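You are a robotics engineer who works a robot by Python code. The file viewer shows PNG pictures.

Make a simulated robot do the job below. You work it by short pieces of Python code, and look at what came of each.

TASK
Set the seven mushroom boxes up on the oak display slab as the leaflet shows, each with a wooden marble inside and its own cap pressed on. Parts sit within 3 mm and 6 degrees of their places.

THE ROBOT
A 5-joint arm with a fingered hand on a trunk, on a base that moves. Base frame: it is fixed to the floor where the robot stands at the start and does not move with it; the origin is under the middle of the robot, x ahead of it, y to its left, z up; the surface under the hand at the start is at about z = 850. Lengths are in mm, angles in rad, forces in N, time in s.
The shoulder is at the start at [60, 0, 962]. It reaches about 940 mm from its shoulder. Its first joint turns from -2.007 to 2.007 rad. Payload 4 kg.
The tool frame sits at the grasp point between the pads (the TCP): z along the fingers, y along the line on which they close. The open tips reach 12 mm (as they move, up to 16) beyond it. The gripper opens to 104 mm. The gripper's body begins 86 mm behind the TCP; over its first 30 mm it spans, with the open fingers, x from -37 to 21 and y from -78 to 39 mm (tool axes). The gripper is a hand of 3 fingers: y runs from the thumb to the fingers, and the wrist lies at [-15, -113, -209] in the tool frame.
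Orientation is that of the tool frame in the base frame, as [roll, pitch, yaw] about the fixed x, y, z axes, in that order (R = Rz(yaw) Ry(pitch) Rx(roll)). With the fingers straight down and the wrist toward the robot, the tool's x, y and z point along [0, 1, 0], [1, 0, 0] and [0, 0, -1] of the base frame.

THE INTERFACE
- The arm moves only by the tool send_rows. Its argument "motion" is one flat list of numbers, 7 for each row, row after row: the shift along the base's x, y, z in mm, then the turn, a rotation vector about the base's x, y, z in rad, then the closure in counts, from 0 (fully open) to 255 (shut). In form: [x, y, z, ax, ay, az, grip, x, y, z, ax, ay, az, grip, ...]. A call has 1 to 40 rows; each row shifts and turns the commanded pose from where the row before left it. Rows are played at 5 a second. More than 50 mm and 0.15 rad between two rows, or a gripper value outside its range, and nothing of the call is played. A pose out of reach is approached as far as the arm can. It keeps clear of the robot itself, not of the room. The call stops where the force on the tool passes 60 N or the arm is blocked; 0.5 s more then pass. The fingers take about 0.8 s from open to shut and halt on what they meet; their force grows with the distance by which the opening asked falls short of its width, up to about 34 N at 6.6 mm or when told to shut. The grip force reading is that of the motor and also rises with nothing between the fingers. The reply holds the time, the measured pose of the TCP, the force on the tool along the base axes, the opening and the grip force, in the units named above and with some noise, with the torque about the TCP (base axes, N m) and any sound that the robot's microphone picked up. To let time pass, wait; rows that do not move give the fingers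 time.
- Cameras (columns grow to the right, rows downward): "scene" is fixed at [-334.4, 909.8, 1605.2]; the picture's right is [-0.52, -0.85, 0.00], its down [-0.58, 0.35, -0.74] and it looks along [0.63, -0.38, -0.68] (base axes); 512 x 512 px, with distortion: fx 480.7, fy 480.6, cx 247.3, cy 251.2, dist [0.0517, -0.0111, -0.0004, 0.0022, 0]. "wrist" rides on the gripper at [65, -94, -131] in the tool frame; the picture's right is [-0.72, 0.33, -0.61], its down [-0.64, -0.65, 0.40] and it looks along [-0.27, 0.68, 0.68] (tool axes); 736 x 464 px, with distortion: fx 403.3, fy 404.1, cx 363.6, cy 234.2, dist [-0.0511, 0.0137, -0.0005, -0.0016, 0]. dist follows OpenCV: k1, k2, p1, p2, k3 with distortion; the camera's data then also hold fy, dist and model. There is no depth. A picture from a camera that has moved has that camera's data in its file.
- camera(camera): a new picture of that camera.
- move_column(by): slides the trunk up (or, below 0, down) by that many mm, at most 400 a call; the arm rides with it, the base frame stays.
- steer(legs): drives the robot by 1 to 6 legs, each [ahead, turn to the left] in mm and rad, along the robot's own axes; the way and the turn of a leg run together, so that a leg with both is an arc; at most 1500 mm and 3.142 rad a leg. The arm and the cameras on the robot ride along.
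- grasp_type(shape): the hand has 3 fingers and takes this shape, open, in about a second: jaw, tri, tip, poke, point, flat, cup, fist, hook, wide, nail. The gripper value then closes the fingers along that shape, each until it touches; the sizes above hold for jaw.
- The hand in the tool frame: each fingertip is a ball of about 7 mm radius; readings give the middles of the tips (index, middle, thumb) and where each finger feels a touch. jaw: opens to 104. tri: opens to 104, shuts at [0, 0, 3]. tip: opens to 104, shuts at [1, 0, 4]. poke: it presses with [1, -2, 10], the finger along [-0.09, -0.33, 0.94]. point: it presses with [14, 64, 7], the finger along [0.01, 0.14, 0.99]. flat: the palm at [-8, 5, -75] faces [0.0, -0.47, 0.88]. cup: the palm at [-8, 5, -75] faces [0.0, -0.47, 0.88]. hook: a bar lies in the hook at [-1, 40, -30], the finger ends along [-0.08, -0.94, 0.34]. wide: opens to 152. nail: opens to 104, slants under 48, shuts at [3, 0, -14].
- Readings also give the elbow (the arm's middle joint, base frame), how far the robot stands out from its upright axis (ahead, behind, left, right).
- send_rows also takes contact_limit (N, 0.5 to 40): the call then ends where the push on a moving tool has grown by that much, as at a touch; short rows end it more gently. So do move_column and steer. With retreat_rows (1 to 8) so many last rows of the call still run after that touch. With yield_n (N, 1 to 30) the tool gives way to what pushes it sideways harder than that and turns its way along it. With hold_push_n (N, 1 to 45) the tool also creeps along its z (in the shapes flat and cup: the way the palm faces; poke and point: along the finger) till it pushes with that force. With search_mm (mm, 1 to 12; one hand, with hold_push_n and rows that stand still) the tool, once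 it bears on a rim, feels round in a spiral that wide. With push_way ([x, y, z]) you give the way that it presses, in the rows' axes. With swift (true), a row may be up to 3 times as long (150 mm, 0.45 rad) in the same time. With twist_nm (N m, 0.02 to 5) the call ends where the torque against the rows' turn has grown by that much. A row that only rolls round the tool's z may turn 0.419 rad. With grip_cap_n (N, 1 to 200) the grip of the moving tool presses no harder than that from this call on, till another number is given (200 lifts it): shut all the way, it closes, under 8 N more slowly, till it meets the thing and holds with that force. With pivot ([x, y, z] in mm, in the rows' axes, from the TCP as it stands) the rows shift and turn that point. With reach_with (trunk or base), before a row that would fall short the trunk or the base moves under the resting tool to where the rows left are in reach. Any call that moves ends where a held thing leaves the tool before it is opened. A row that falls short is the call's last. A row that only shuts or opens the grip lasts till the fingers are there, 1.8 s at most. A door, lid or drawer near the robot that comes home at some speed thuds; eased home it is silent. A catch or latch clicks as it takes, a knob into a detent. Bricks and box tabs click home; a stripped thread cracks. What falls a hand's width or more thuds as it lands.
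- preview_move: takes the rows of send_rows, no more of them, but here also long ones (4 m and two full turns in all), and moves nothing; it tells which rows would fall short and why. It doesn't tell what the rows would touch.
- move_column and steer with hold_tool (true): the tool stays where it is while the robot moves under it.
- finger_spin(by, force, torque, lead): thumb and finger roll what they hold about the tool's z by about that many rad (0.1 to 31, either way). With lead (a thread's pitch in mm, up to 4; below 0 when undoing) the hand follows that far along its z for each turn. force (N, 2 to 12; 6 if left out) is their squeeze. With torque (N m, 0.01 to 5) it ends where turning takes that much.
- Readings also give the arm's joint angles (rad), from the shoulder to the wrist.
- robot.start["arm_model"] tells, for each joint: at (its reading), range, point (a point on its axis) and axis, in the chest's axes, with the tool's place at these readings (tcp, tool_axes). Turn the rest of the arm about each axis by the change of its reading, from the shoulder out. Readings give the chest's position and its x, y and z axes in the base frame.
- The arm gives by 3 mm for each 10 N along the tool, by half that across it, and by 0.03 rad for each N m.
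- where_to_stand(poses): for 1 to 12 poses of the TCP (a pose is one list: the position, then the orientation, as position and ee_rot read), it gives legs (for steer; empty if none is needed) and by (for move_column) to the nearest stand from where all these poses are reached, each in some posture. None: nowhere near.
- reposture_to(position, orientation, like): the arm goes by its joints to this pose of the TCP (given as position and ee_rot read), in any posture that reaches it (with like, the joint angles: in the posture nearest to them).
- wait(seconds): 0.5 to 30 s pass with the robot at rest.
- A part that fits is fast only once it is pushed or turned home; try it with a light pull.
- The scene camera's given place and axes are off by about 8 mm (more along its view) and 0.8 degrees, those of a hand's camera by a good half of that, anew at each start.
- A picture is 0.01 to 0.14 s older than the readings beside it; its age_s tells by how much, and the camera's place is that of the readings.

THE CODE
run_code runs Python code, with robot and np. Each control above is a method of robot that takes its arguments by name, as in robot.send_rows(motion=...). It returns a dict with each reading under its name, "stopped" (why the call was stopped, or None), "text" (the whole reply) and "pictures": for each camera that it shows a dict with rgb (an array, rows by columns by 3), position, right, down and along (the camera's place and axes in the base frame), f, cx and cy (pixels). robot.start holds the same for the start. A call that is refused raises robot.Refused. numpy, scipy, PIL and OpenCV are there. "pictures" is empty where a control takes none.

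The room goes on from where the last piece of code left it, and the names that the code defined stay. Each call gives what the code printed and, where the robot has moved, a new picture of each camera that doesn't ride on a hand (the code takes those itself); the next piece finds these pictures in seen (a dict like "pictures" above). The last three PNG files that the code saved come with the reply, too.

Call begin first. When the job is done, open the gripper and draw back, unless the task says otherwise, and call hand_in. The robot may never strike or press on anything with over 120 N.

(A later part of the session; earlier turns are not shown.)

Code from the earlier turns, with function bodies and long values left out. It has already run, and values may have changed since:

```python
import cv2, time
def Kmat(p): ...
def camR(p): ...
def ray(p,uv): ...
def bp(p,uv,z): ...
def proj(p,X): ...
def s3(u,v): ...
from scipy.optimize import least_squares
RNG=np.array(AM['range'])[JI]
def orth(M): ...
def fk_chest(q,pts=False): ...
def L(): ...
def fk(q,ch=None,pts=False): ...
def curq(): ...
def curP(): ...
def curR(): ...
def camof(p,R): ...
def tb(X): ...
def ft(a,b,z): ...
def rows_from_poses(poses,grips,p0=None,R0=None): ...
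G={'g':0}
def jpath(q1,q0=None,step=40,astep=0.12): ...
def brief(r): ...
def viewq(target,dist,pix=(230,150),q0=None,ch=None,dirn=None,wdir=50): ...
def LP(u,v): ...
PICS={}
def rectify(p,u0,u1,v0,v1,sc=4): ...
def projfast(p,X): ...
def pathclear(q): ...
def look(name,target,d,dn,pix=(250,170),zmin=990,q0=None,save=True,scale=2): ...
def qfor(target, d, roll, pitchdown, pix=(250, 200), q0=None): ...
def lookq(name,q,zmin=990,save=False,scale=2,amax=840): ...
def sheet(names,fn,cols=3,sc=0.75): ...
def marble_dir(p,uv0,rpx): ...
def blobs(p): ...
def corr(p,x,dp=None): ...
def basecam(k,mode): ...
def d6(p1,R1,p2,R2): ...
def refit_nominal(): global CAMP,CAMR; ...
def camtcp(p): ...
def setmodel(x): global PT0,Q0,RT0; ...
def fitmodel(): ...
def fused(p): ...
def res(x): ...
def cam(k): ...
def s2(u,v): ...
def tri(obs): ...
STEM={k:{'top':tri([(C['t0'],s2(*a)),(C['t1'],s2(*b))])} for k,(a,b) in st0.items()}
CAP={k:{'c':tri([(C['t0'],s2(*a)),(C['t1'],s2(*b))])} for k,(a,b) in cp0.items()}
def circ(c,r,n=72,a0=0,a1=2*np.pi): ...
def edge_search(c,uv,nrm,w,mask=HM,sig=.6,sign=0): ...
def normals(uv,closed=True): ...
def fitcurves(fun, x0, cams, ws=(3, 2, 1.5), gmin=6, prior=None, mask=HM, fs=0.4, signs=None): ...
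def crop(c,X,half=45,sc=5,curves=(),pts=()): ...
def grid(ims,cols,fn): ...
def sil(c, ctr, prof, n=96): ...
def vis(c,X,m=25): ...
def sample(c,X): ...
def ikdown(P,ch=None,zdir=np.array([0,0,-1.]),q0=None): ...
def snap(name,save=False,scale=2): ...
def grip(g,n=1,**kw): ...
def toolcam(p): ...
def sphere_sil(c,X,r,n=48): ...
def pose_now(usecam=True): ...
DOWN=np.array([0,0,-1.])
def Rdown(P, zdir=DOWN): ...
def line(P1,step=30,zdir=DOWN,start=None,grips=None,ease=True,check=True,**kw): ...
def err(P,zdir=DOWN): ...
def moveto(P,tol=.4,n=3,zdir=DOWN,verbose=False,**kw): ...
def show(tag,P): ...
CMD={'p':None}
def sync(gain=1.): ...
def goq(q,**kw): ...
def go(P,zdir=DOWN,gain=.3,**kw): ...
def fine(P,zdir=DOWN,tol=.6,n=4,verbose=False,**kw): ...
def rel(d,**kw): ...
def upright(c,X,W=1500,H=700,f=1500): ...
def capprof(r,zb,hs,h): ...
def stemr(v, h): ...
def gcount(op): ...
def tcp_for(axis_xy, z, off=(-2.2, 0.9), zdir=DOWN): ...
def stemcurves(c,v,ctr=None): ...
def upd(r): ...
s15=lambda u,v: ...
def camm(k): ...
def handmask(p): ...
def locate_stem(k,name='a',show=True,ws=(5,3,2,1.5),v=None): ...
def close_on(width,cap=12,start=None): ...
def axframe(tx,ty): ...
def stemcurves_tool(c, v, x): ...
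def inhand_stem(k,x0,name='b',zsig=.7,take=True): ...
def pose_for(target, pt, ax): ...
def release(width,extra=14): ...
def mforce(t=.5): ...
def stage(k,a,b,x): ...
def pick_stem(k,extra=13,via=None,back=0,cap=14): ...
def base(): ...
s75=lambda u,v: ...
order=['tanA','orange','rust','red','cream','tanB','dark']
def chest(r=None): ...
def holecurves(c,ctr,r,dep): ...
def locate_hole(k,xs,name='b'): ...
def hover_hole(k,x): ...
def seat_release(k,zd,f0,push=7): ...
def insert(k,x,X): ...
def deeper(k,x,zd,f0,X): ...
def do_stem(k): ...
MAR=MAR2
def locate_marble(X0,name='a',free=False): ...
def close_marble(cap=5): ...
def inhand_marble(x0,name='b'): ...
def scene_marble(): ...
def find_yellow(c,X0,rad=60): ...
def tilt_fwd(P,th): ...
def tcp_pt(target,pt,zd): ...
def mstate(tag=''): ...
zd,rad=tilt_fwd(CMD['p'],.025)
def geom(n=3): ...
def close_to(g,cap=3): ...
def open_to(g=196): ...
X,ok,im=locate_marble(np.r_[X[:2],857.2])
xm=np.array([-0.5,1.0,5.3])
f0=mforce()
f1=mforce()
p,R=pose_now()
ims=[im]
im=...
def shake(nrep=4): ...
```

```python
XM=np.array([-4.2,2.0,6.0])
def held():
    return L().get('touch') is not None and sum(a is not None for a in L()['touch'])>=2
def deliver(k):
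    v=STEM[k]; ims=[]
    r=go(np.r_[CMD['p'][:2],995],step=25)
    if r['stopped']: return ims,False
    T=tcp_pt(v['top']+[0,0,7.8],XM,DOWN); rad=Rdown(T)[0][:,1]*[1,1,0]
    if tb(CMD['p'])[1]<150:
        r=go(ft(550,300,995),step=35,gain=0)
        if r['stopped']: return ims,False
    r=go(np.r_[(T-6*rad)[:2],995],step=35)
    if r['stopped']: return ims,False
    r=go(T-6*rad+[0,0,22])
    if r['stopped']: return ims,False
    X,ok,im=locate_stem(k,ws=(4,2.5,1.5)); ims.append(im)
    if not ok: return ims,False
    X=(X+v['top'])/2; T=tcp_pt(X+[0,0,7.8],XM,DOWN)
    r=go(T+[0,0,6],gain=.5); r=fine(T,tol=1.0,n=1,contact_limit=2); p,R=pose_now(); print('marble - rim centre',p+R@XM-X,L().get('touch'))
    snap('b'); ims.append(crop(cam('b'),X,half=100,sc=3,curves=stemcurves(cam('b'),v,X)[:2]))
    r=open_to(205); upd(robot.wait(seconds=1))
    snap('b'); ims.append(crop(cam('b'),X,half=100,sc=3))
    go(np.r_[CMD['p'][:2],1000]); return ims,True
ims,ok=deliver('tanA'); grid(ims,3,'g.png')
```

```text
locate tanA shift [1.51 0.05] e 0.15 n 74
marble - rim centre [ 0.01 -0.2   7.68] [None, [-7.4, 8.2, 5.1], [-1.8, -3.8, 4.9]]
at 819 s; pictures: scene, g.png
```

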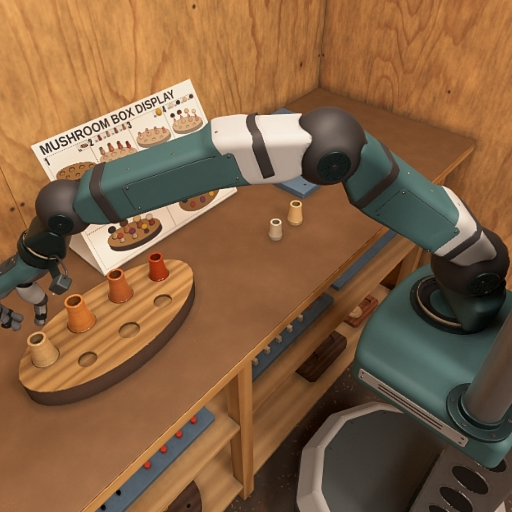

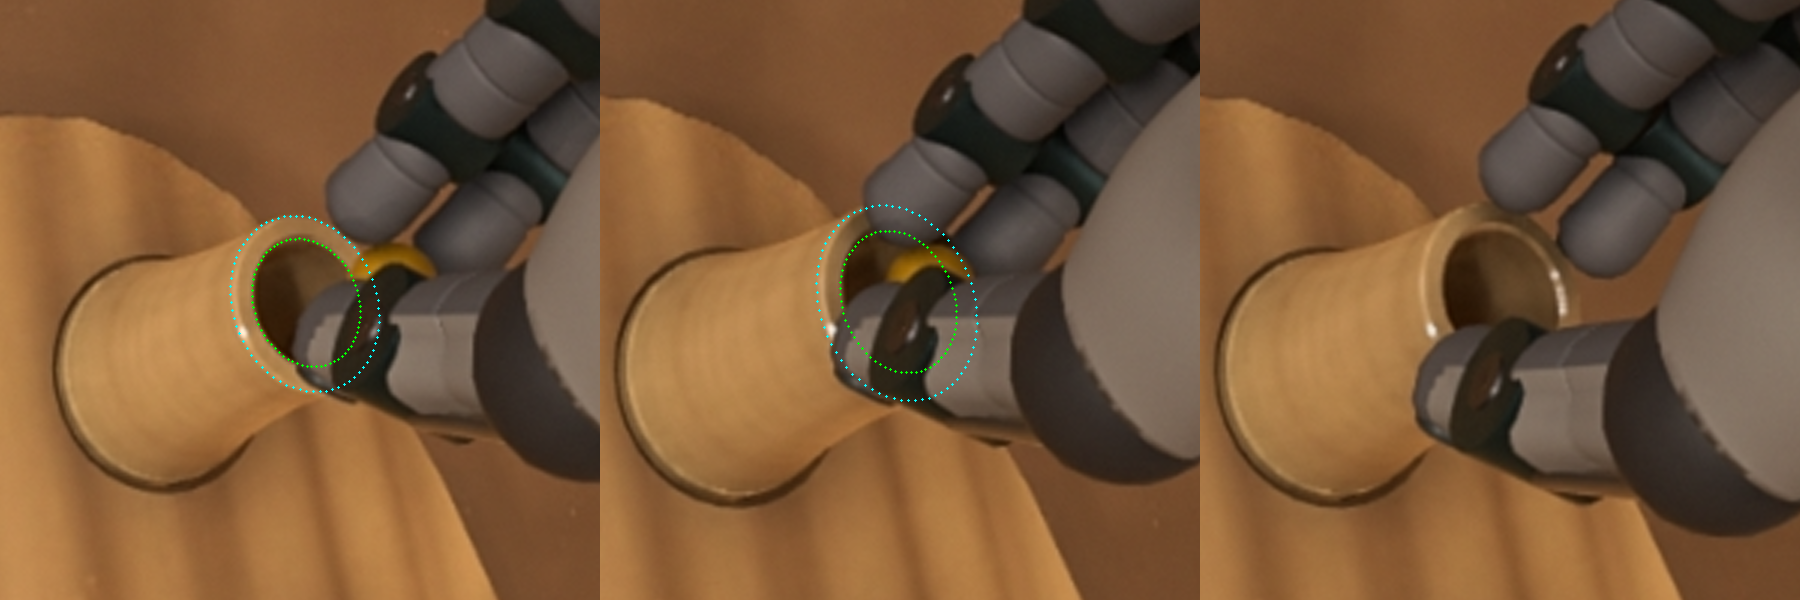

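```python
def pick_marble(j,g=232):
    global xm
    ims=[]; xm=np.array([-3.6,1.8,6.2])
    grip(gcount(27),2,grip_cap_n=3)
    zd,rad=tilt_fwd(MAR[j]+[0,0,6],.015); T=tcp_pt(MAR[j],xm,zd)
    if tb(CMD['p'])[1]>450: go(ft(520,300,1000),step=40)
    go(np.r_[(T-14*rad)[:2],985],zd,step=40); go(T-14*rad+[0,0,25],zd)
    X,ok,im=locate_marble(MAR[j]); 
    if not ok: return [im],False
    X=(X+MAR[j])/2; T=tcp_pt(X,xm,zd)
    fine(T+[0,0,16],zd,tol=.9,n=1); fine(T+[0,0,3.5],zd,tol=.6,n=3,contact_limit=3,step=4); open_to(200); f0=mforce()
    r=go(CMD['p']-[0,0,7],zd,step=.8,ease=False,contact_limit=2,gain=0); f1=mforce(); p,R=pose_now(); print('touch',p,f1-f0,L().get('touch'),'marble in tool',R.T@(X-p))
    if (R.T@(X-p))[2]>7.3: print('TOO HIGH'); return [im],False
    close_to(g); geom(2); n,im=inhand_marble(xm); ims.append(im)
    go(CMD['p']+[0,0,4.5],zd,gain=0,step=2); upd(robot.wait(seconds=2)); geom(2); n,im=inhand_marble(xm); ims.append(im)
    return ims,held()
ims,ok=pick_marble(1)
if ok:
    upd(robot.wait(seconds=4)); ims+=shake(2)
grid(ims,2,'g.png')
```

```text
marble shift [-0.27  0.07] e 0.15 n 44
STOP stopped in row 6: the force on the tool changed by as much as was asked; the commanded pose now lies on the row's line, as far along as the tool got
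touch [500.75 210.35 879.73] [ 0.53 -0.32  0.72] [None, None, [3.4, -21.9, 12.2]] marble in tool [-4.46  2.21  5.76]
  no 3 touches [None, [-6.9, 7.5, 5.8], [-2.5, -5.4, 4.1]] 11.5 3.1
marble px 304 centroid-exp [ 1.89 -6.56] open 11.5 gf 3.1 [None, [-6.9, 7.5, 5.8], [-2.5, -5.4, 4.1]]
  no 3 touches [None, [-8.2, 6.7, 5.7], [-2.1, -3.7, 5.8]] 5.9 0.7
marble px 150 centroid-exp [-1.89 -8.75] open 5.9 gf 0.7 [None, [-8.2, 6.7, 5.7], [-2.1, -3.7, 5.8]]
marble px 193 centroid-exp [-0.01 -8.04] open 8.6 gf 0.3 [None, [-7.8, 6.5, 5.2], [-1.4, -4.1, 4.8]]
    854.5 [[5.9, 11.2, 3.6], [-11.3, 11.9, 4.6], [0.4, -11.4, 2.9]] None
marble px 191 centroid-exp [-0.24 -8.12] open 8.6 gf 1.1 [None, [-8.0, 6.3, 6.1], [-1.7, -4.0, 5.5]]
    858.9 [[5.9, 11.2, 3.6], [-11.3, 11.9, 4.6], [0.4, -11.4, 2.9]] None
at 859 s; pictures: scene, g.png
```

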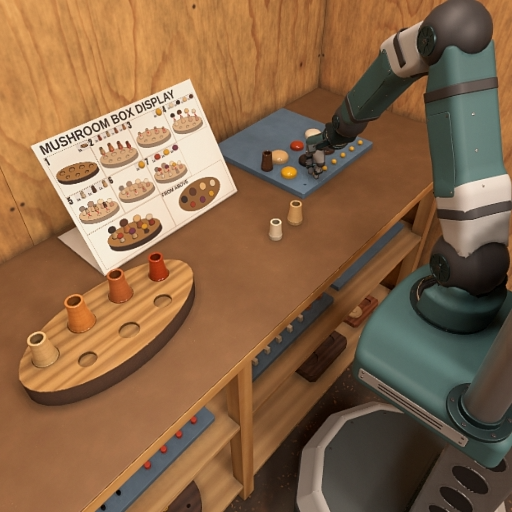

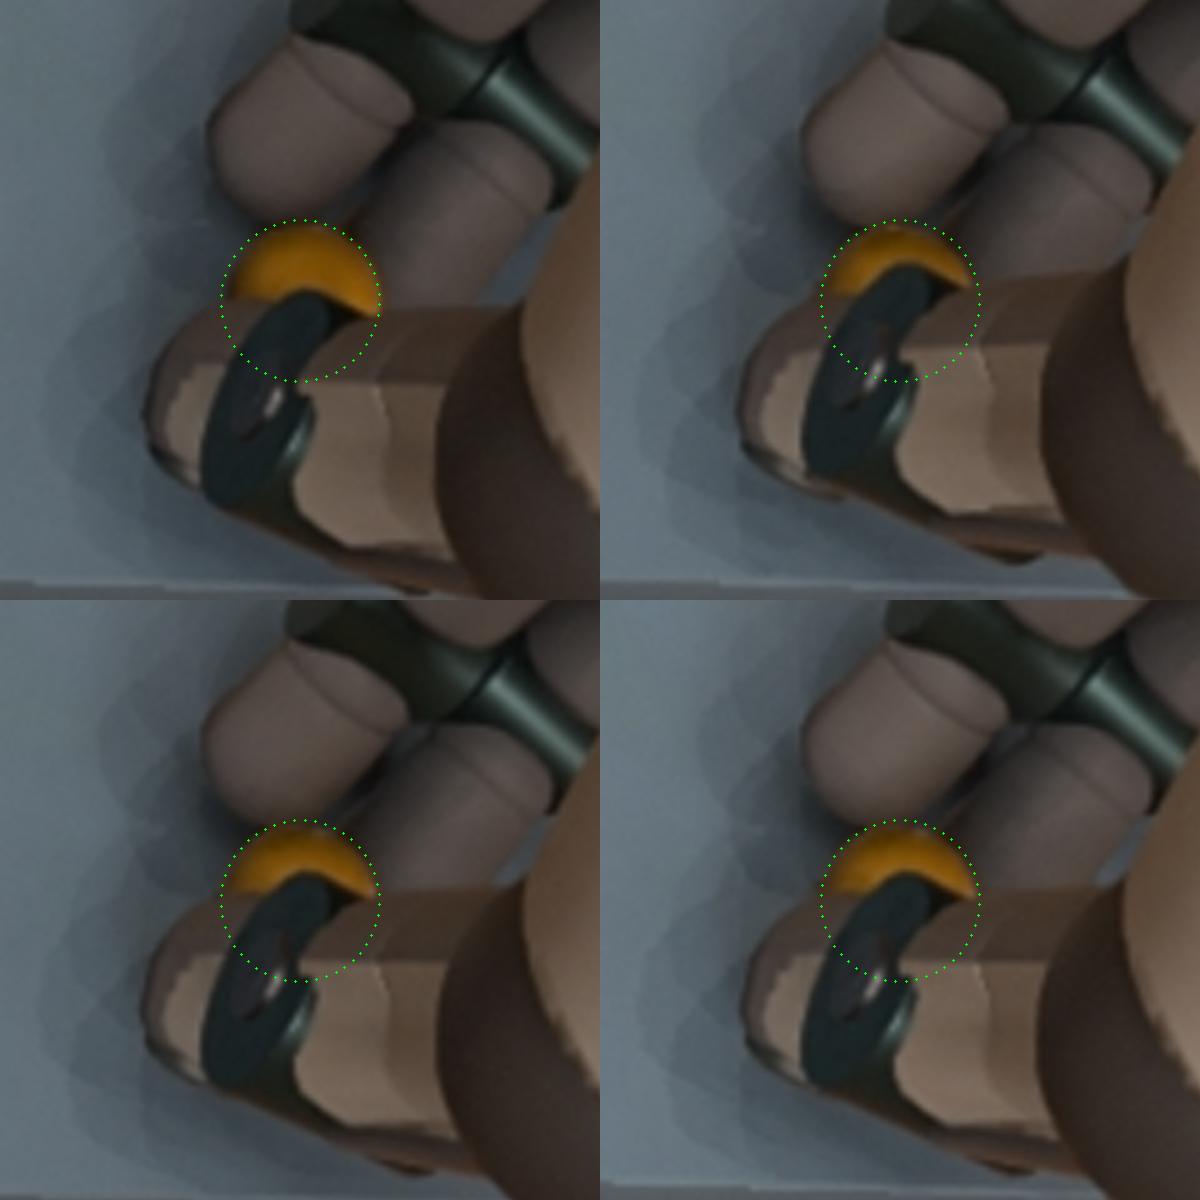

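```python
XM=np.array([-4.0,1.8,6.4])
ims,ok=deliver('orange'); print(ok); grid(ims,3,'g.png')
```

```text
locate orange shift [ 1.54 -0.02] e 0.14 n 73
marble - rim centre [-0.05 -0.23  7.52] [None, [-7.0, 6.7, 5.9], [-2.7, -4.8, 4.3]]
True
at 875 s; pictures: scene, g.png
```

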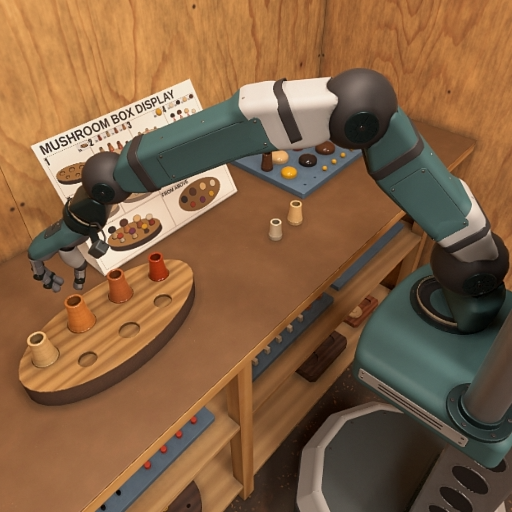

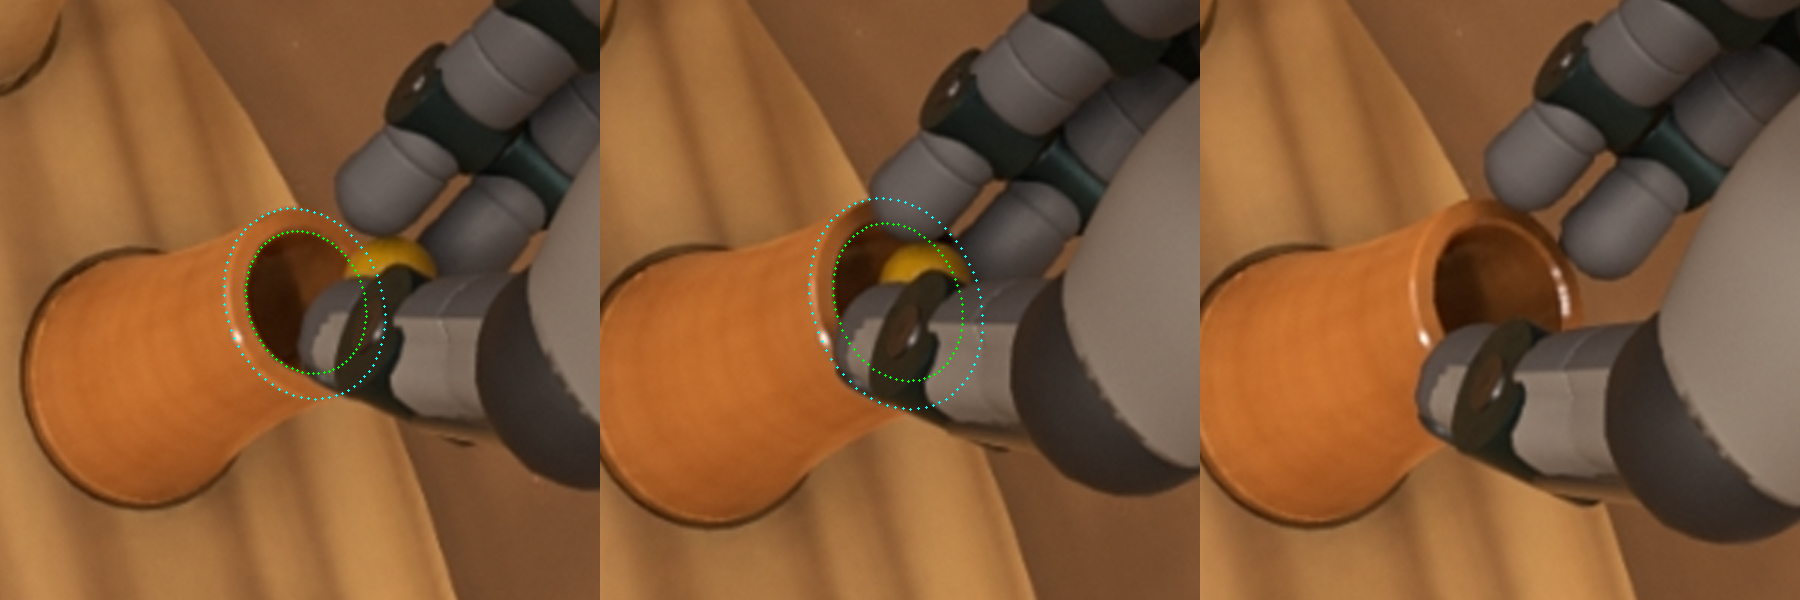

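```python
def mpx():
    snap('b'); p=PICS['b']; c=toolcam(p); u=projfast(c,xm[None])[0]; hsv=cv2.cvtColor(p['rgb'],cv2.COLOR_RGB2HSV)
    m=(hsv[...,0]>=12)&(hsv[...,0]<=26)&(hsv[...,1]>190)&(hsv[...,2]>60); yy,xx=np.mgrid[:464,:736]; m&=(xx-u[0])**2+(yy-u[1])**2<24**2
    return m.sum()
def do_marble(j,k):
    ims,ok=pick_marble(j); ims=ims[-1:]
    if not ok: print('NOT HELD'); return ims,False
    upd(robot.wait(seconds=4)); ims+=shake(1); a=mpx(); ims[-1:]=shake(1); b=mpx()
    if not(held() and b>120 and abs(a-b)<25): print('UNSTEADY',a,b); return ims,False
    i2,ok=deliver(k); return ims[-1:]+i2[1:],ok
ims,ok=do_marble(2,'rust'); print(ok); grid(ims,3,'g.png')
```

```text
marble shift [ 0.62 -0.6 ] e 0.22 n 44
STOP stopped in row 8: the force on the tool changed by as much as was asked; the commanded pose now lies on the row's line, as far along as the tool got
touch [514.3  168.08 880.37] [-0.17 -0.1   1.98] [None, None, [4.5, -22.1, 12.9]] marble in tool [-4.54  2.26  6.39]
  no 3 touches [None, [-8.5, 9.4, 4.4], [-1.4, -4.3, 3.8]] 13.8 2.7
marble px 257 centroid-exp [ 5.01 -8.15] open 13.8 gf 2.7 [None, [-8.5, 9.4, 4.4], [-1.4, -4.3, 3.8]]
  no 3 touches [None, [-7.3, 8.4, 5.4], [-1.4, -3.8, 4.0]] 13.8 3.0
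marble px 252 centroid-exp [ 4.78 -8.02] open 13.8 gf 3.0 [None, [-7.3, 8.4, 5.4], [-1.4, -3.8, 4.0]]
marble px 252 centroid-exp [ 4.63 -8.08] open 13.8 gf 3.0 [None, [-7.8, 9.6, 5.3], [-1.3, -3.8, 3.5]]
    907.2 [[5.6, 11.7, 2.7], [-11.1, 14.3, 4.0], [0.7, -10.6, 1.8]] None
marble px 247 centroid-exp [ 4.62 -7.98] open 13.8 gf 2.7 [None, [-7.7, 9.1, 5.7], [-1.9, -4.1, 4.2]]
    911.7 [[5.6, 11.7, 2.7], [-11.1, 14.3, 4.0], [0.7, -10.6, 1.8]] None
locate rust shift [ 0.6  -0.31] e 0.16 n 83
marble - rim centre [0.21 0.82 8.15] [None, [-8.4, 9.0, 4.8], [-2.3, -3.9, 3.8]]
True
at 927 s; pictures: scene, g.png
```

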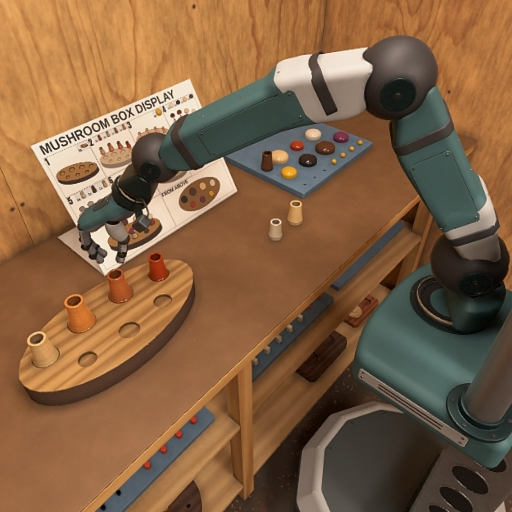

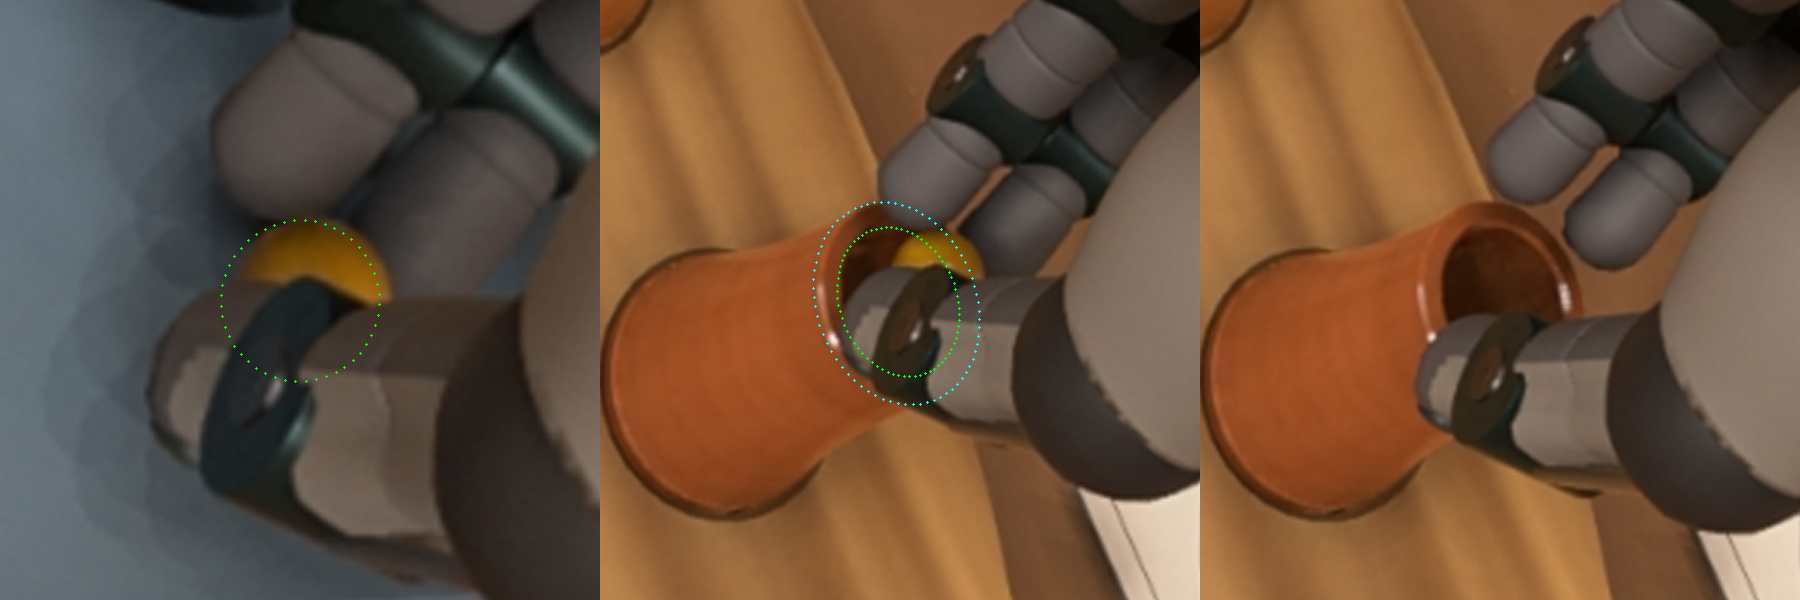

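```python
ims,ok=do_marble(3,'red'); print(ok); grid(ims,3,'g.png')
```

```text
marble shift [-0.58  0.06] e 0.19 n 42
STOP stopped in row 9: the force on the tool changed by as much as was asked; the commanded pose now lies on the row's line, as far along as the tool got
touch [528.09 125.56 879.75] [-0.51 -0.65  0.34] [None, None, [3.6, -22.6, 12.6]] marble in tool [-4.22  0.81  5.75]
  no 3 touches [None, [-8.2, 7.1, 4.8], [-0.4, -8.0, 8.5]] 8.2 0.3
marble px 196 centroid-exp [ 0.98 -7.65] open 8.2 gf 0.3 [None, [-8.2, 7.1, 4.8], [-0.4, -8.0, 8.5]]
  no 3 touches [None, [-8.1, 6.5, 6.6], [-1.4, -5.3, 4.8]] 8.1 0.8
marble px 189 centroid-exp [ 0.02 -6.9 ] open 8.1 gf 0.8 [None, [-8.1, 6.5, 6.6], [-1.4, -5.3, 4.8]]
marble px 189 centroid-exp [-0.12 -6.76] open 8.1 gf 0.6 [None, [-8.1, 7.6, 6.0], [-1.8, -5.4, 5.2]]
    963.4 [[6.0, 12.1, 3.3], [-11.3, 12.4, 4.7], [0.7, -12.0, 3.6]] None
marble px 188 centroid-exp [-0.28 -7.  ] open 8.1 gf 0.5 [None, [-8.3, 7.1, 6.0], [-1.9, -4.8, 5.1]]
    967.7 [[6.0, 12.1, 3.3], [-11.3, 12.4, 4.7], [0.7, -12.0, 3.6]] None
locate red shift [ 1.18 -0.08] e 0.14 n 74
marble - rim centre [ 1.56 -0.12  7.68] [None, [-8.3, 6.6, 6.0], [-1.9, -4.4, 4.3]]
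True
at 983 s; pictures: scene, g.png
```

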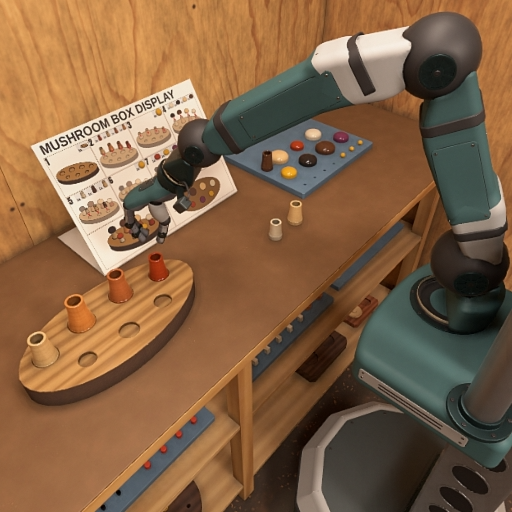

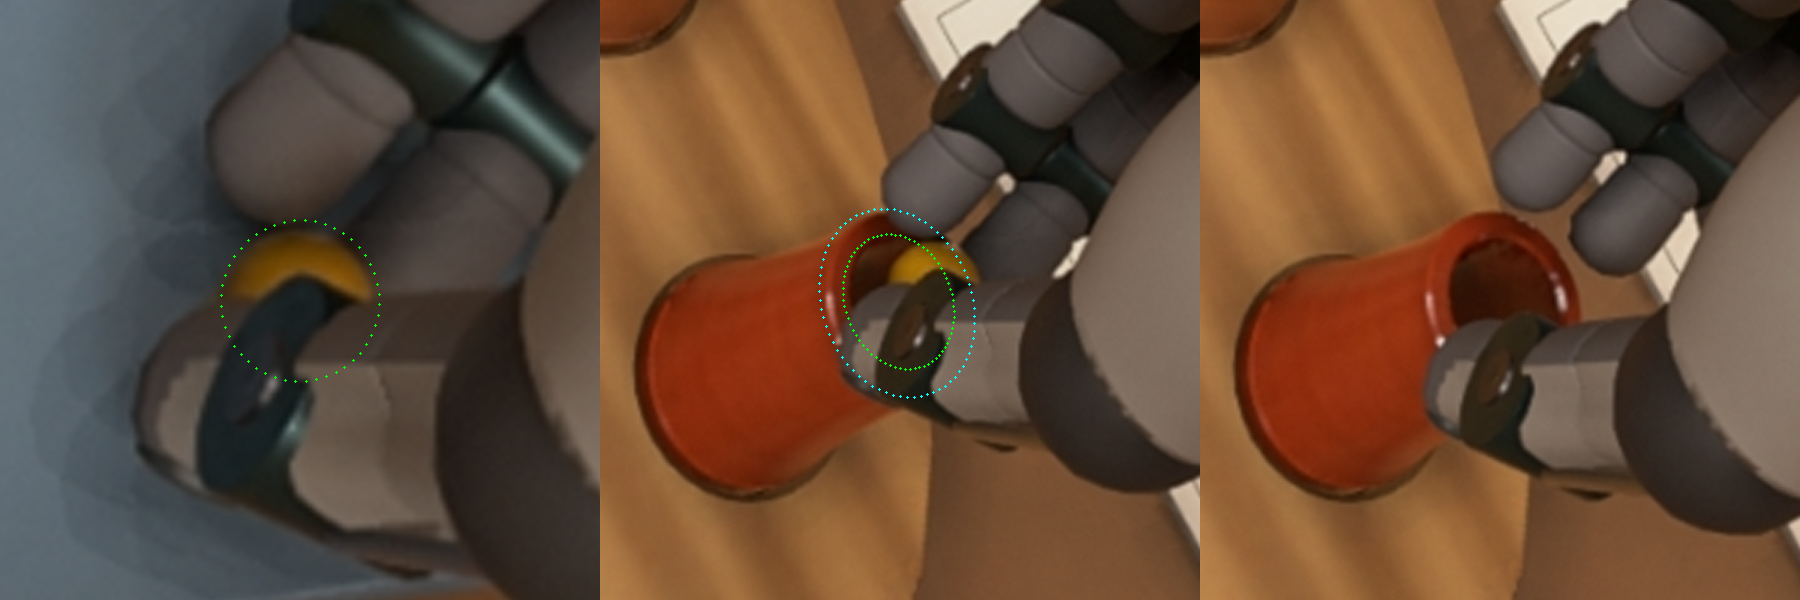

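```python
def peek(keys):
    ims=[]
    go(np.r_[CMD['p'][:2],1060]); grip(0,grip_cap_n=10)
    for k in keys:
        v=STEM[k]; qq=ikdown(v['top']+[0,0,100])[0]
        def f(q):
            p,R=fk(q); c=camof(p,R); d=v['top']-c['position']
            return list((proj(c,v['top'])[0]-(230,170))*.1)+[d[0],d[1],(-d[2]-310)*.5,(q[4]+2.3)*20]
        q=least_squares(f,np.array([qq[0]-.1,.7,.8,1.4,-2.3]),bounds=(RNG[:,0]+.1,RNG[:,1]-.1)).x
        if lookq('p'+k,q,zmin=995):
            c=cam('p'+k); im=crop(c,v['top'],half=40,sc=5); ims.append((255*(im/255.)**.6).astype(np.uint8))
    return ims
grid(peek(order[3::-1]),4,'g.png')
```

```text
pred [-0.63  0.65  0.94  1.47 -2.3 ] (151, 1036, 638, 530)
prust [-0.74  1.04  0.22  1.79 -2.4 ] (999, 1046, 647, 559)
porange [-0.85  1.05  0.22  1.68 -2.89] (999, 1050, 639, 645)
ptanA [-0.95  1.1   0.22  1.29 -2.9 ] (999, 1043, 595, 740)
at 1001 s; pictures: scene, g.png
```

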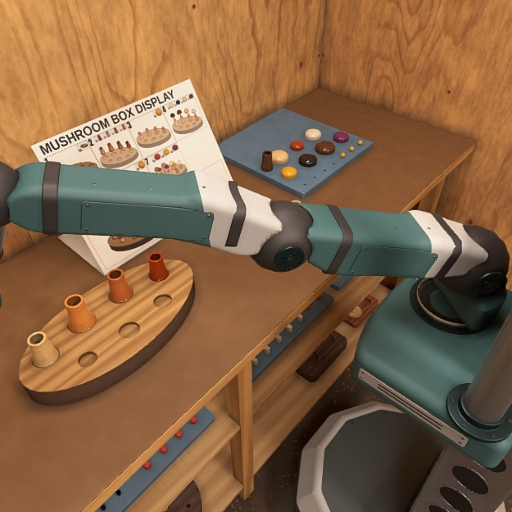

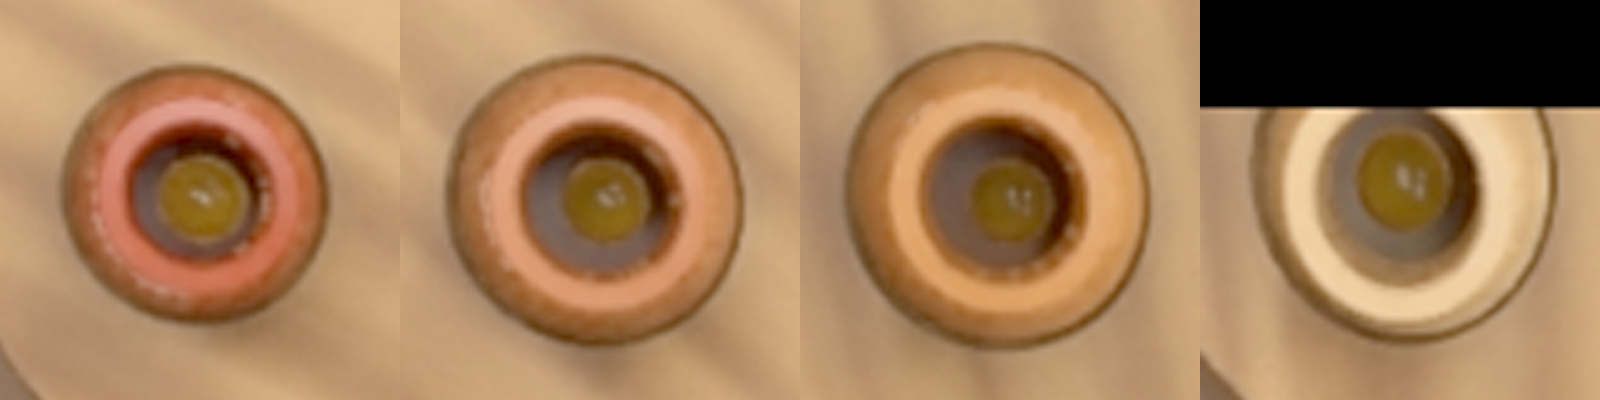

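```python
def locate_cap(k,name='a'):
    v=CAP[k]; snap(name); c=camm(name)
    f=lambda x,c:[sil(c,x[:2],capprof(v['r'],v['c'][2],v['hs'],v['h']))]
    x,e,n=fitcurves(f,v['c'][:2],[c],ws=(5,3,2),gmin=4); d=x-v['c'][:2]; print('cap',k,'shift',d,'e',round(e,2),'n',n)
    return np.r_[x,v['c'][2]],(n>35 and e<.9 and np.linalg.norm(d)<3),crop(c,v['c']+[0,0,8],half=100,sc=3,curves=f(x,c))
def capsil_tool(c,v,x):
    # x: centre of the cap's bottom face in the tool frame, tilt (mrad); the dome rises along -z
    Rr=axframe(x[3],x[4]); prof=capprof(v['r'],0,v['hs'],v['h'])
    cc=dict(c); M=Rr@np.diag([1,-1,-1.]); Cm=M.T@camR(c); cc.update(position=M.T@(c['position']-x[:3]),right=Cm[:,0],down=Cm[:,1],along=Cm[:,2])
    return [sil(cc,[0,0],prof)]
def inhand_cap(k,x0,name='b',take=True,ws=(4,2.5,1.5),zs=.6,ts=15):
    v=CAP[k]
    if take: snap(name)
    p=PICS[name]; c=toolcam(p); c['mask']=handmask(p); x0=np.array(x0,float)
    f=lambda x,c:capsil_tool(c,v,x)
    x,e,n=fitcurves(f,x0,[c],ws=ws,gmin=4,prior=lambda x:[(x[2]-x0[2])/zs*.6,(x[3]-x0[3])/ts*.6,(x[4]-x0[4])/ts*.6])
    t=L().get('touch'); ct=None
    if t and all(a is not None for a in t):
        t=np.array(t); ct=least_squares(lambda q:np.linalg.norm(t[:,:2]-q,axis=1)-v['r'],[0,0]).x
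    print('in hand',k,x[:3],'tilt',np.degrees(x[3:]/1000),'e',round(e,2),n,'| touch centre',ct,'z',None if ct is None else t[:,2],'open',L()['opening'],'gf',L()['grip_force'])
    return x,crop(c,x[:3]-[0,0,8],half=100,sc=3,curves=f(x,c))
def pick_cap(k,extra=12,cap=10):
    v=CAP[k]; ims=[]
    grip(gcount(2*v['r']+extra),2,grip_cap_n=cap)
    xc=np.array([-2.6,0.8,11.5]); zd,rad=tilt_fwd(v['c']+[0,0,12],.0); T=tcp_pt(v['c'],xc,zd)
    if tb(CMD['p'])[1]>450: go(ft(520,300,1020),step=40)
    go(np.r_[(T-14*rad)[:2],990],zd,step=40); go(T-10*rad+[0,0,45],zd)
    X,ok,im=locate_cap(k); ims.append(im)
    if not ok: return None,ims
    X=(X+v['c'])/2; T=tcp_pt(X,xc,zd)
    fine(T+[0,0,26],zd,tol=.9,n=1); r=fine(T+[0,0,4],zd,tol=.7,n=2,contact_limit=3,step=5); f0=mforce()
    if r['stopped']: return None,ims
    r=go(CMD['p']-[0,0,8],zd,step=.8,ease=False,contact_limit=2,gain=0); f1=mforce(); p,R=pose_now(); x0=np.r_[R.T@(X-p),0,0]; print('touch',p,f1-f0,L().get('touch'),'cap in tool',x0[:3])
    r=close_on(2*v['r'],cap=cap); print(r.get('touch'))
    x,im=inhand_cap(k,x0); ims.append(im)
    go(CMD['p']+[0,0,4],zd,step=2,gain=0); upd(robot.wait(seconds=2)); x,im=inhand_cap(k,x); ims.append(im)
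    return x,ims
goq(ikdown(ft(520,600,1080))[0]); sync()
x,ims=pick_cap('black'); grid(ims,3,'g.png')
```

```text
cap black shift [ 0.12 -0.51] e 0.17 n 86
STOP stopped in row 10: the force on the tool changed by as much as was asked; the commanded pose now lies on the row's line, as far along as the tool got
touch [572.32 179.6  879.87] [-0.12 -0.15  0.49] [None, [-5.5, 40.0, 12.4], None] cap in tool [-1.9  -0.04 10.87]
closed: open 45.5 gf 9.8 F [-0.8, 1.1, 0.8] tips [[5.8, 30.6, 3.7], [-10.7, 32.2, 3.5], [0.1, -28.7, 3.1]] None
[[3.6, 26.5, 3.7], [-9.2, 27.1, 4.6], [-0.1, -23.4, 4.1]]
in hand black [-2.33  1.86 10.72] tilt [-0.12 -0.11] e 0.06 40 | touch centre [-4.13  1.94] z [3.7 4.6 4.1] open 45.5 gf 9.8
in hand black [-2.37  1.51 10.53] tilt [-0.34 -0.11] e 0.08 38 | touch centre [-1.39  1.95] z [4.  4.1 5.4] open 45.0 gf 9.9
at 1029 s; pictures: scene, g.png
```

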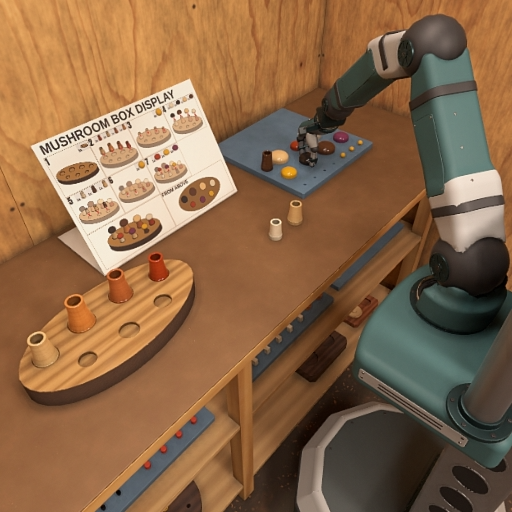

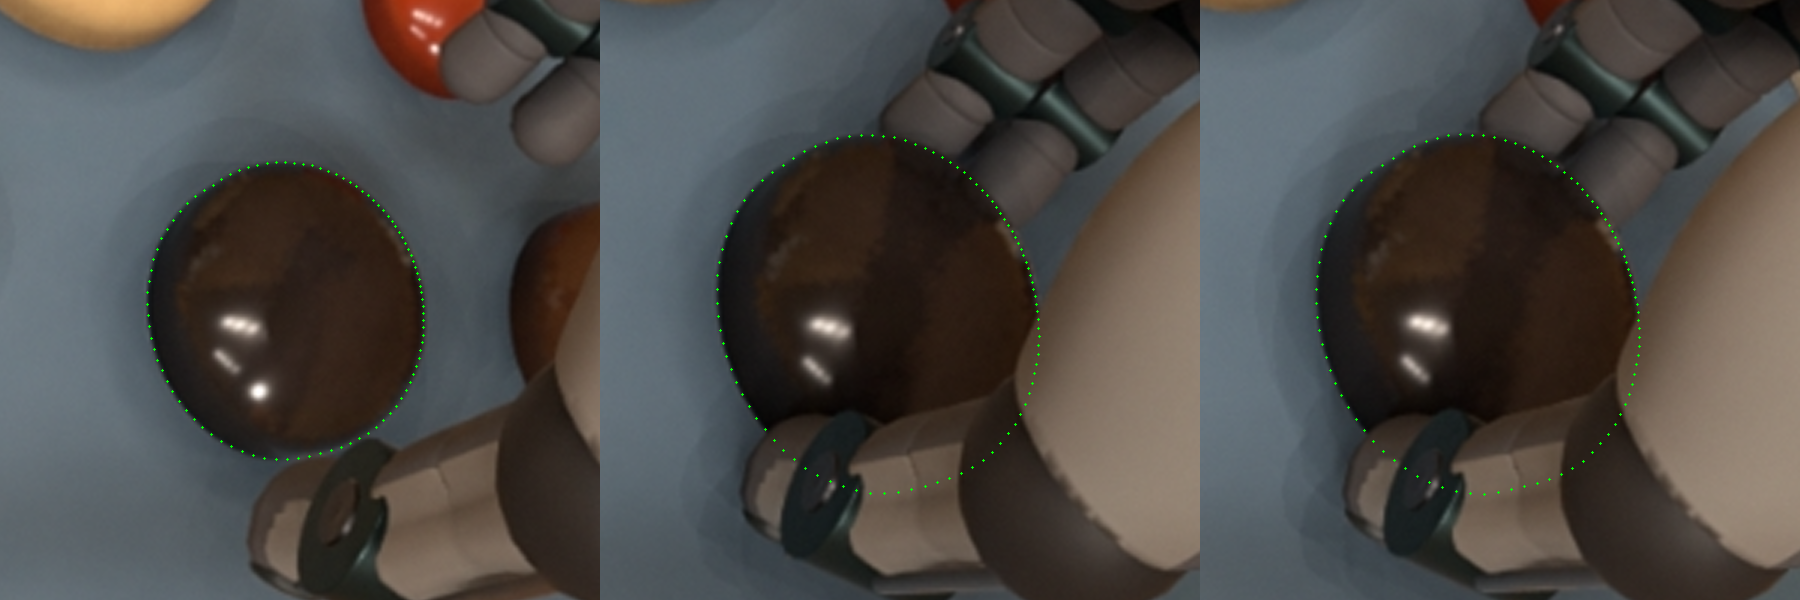

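```python
r=go(CMD['p']+[0,0,20],step=4,gain=0); x,im=inhand_cap('black',x); ims=[im]; print(r['stopped'],L()['wrist_force'])
r=go(CMD['p']+[0,0,50],step=15); upd(robot.wait(seconds=2)); x,im=inhand_cap('black',x); 
ims.append(crop(cam('b'),CAP['black']['c'],half=100,sc=3))
ims.append(crop(scene_marble(),curP()-[0,0,30],half=30,sc=10))
grid(ims,3,'g.png')
```

```text
in hand black [-2.43  1.31 10.65] tilt [-0.05  0.46] e 0.08 36 | touch centre [-3.9   2.32] z [3.6 3.9 4.3] open 45.0 gf 10.1
None [-0.5, -0.3, 0.2]
in hand black [-2.45  1.26 10.28] tilt [-0.3  -0.09] e 0.06 40 | touch centre [0.27 2.04] z [4.4 3.5 5. ] open 45.0 gf 10.4
at 1034 s; pictures: scene, g.png
```

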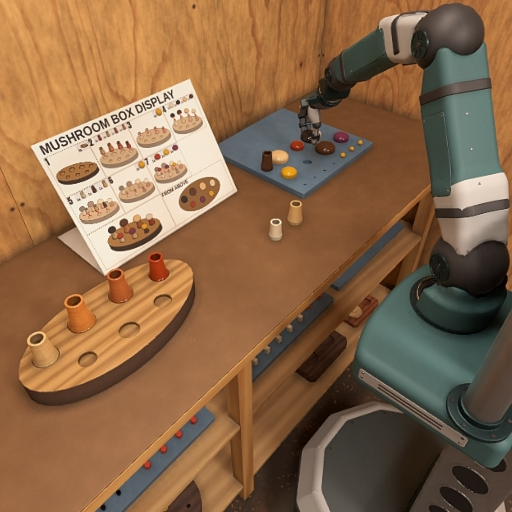

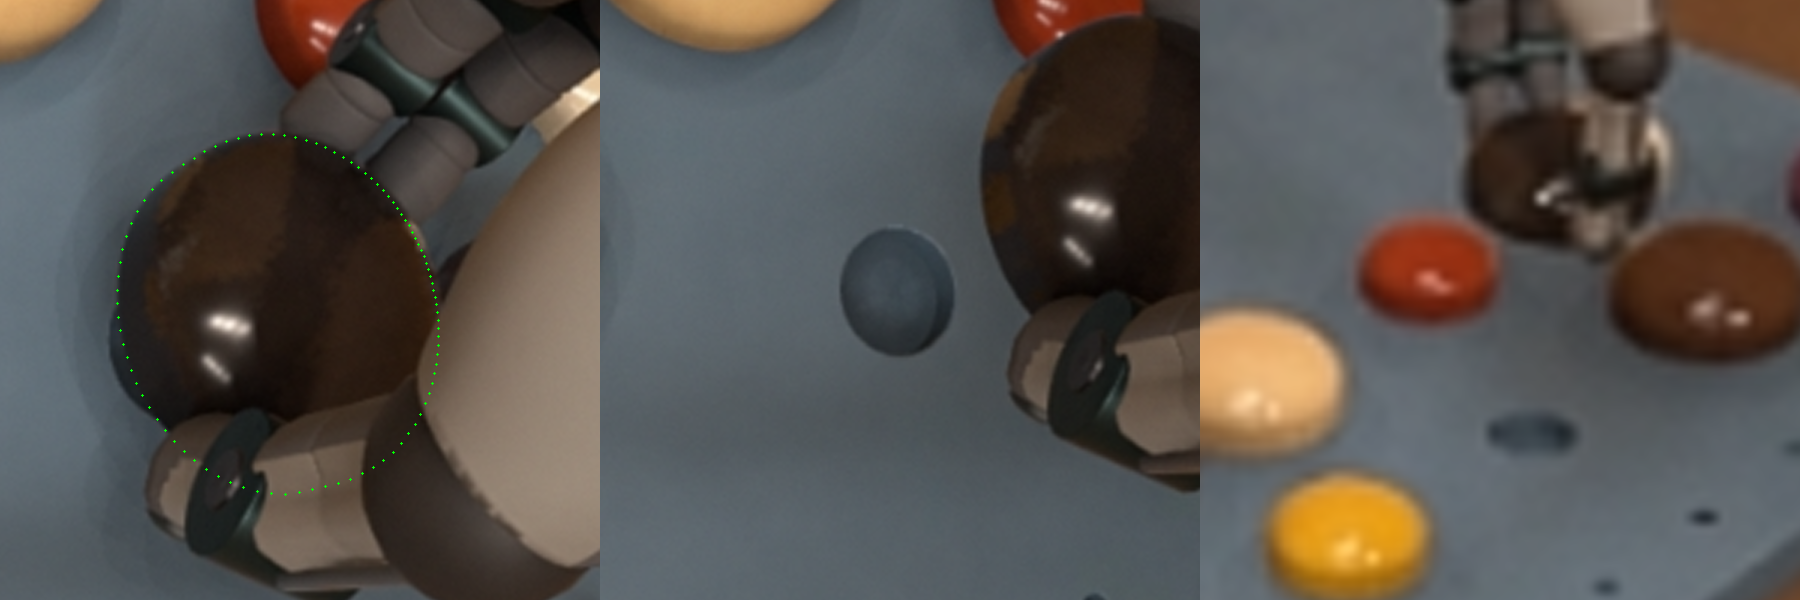

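```python
def locate_stem_cap(k,ck,x,name='b'):
    v=STEM[k]; snap(name); c=camm(name); z=v['top'][2]; tc=toolcam(PICS[name])
    s=capsil_tool(tc,CAP[ck],x)[0]; m=np.zeros_like(c['mask']); cv2.fillConvexPoly(m,s.round().astype(np.int32),1); c['mask']|=cv2.dilate(m,np.ones((3,3)))
    f=lambda q,c:[projfast(c,circ([q[0],q[1],z],v['ri'])),projfast(c,circ([q[0],q[1],z],v['ro']))]
    q,e,n=fitcurves(f,v['top'][:2],[c],ws=(4,2.5,1.5)); d=q-v['top'][:2]; print('locate',k,'shift',d,'e',round(e,2),'n',n)
    return np.r_[q,z],(n>50 and e<.6 and np.linalg.norm(d)<3.5),crop(c,v['top'],half=100,sc=3,curves=f(q,c))
def cap_over(ck,k,x):
    v=STEM[k]; ims=[]; ax=np.array([0,0,1.])
    r=go(np.r_[CMD['p'][:2],1030],step=25)
    if tb(CMD['p'])[1]<150: r=go(ft(550,300,1030),step=35,gain=0)
    T,zd=pose_for(v['top']+[0,0,62],x[:3],ax); rad=Rdown(T)[0][:,1]*[1,1,0]
    r=go(np.r_[T[:2],1030],zd,step=35)
    if r['stopped']: return None,None,ims
    Xs=[]
    for dd in (np.array([0,0,0]),np.array([0,0,-12])+3*rad,np.array([0,0,-20])+8*rad):
        go(T+dd,zd); upd(robot.wait(seconds=.5)); X,ok,im=locate_stem_cap(k,ck,x)
        if ok: Xs.append(X)
        if not ims: ims.append(im)
    x,im=inhand_cap(ck,x,take=False); ims.append(im)
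    if not Xs: return None,None,ims
    return x,np.mean(Xs,0),ims
def cap_down(ck,k,x,X):
    ax=np.array([0,0,1.]); T,zd=pose_for(X+[0,0,11],x[:3],ax)
    go(T+[0,0,8],zd,step=12); fine(T,zd,tol=.5,n=4,contact_limit=3); f0=mforce(); p,R=pose_now(); print('cap - rim',p+R@x[:3]-X)
    r=go(CMD['p']-[0,0,13],zd,step=1,ease=False,contact_limit=4,gain=0); f1=mforce(); p,R=pose_now(); d=p+R@x[:3]-X; print('cap - rim',d,'F',f1-f0,'M',L()['wrist_torque'])
    x2,im=inhand_cap(ck,x)
    return zd,f0,d,im
x,X,ims=cap_over('black','tanA',x)
if x is not None:
    zd,f0,d,im=cap_down('black','tanA',x,X); ims.append(im)
grid(ims,3,'g.png')
```

```text
[t=1038.2] {'heard': 'thud'}
STOP stopped in row 10: the held thing left the tool; the commanded pose is now the measured one
locate tanA shift [1.73 0.06] e 0.1 n 121
locate tanA shift [1.39 0.54] e 0.1 n 99
locate tanA shift [1.45 0.07] e 0.14 n 96
in hand black [-1.06  1.78 10.28] tilt [-0.32 -0.08] e 0.02 7 | touch centre None z None open 0.0 gf 9.7
cap - rim [ 0.1   0.46 11.44]
STOP stopped in row 12: the force on the tool changed by as much as was asked; the commanded pose now lies on the row's line, as far along as the tool got
cap - rim [ 0.22 -1.07  3.06] F [-0.25 -0.4   0.28] M [0.0, -0.01, -0.04]
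in hand black [-0.52  3.1  10.28] tilt [-0.32 -0.08] e 0.0 4 | touch centre None z None open 0.0 gf 10.4
at 1056 s; pictures: scene, g.png
```

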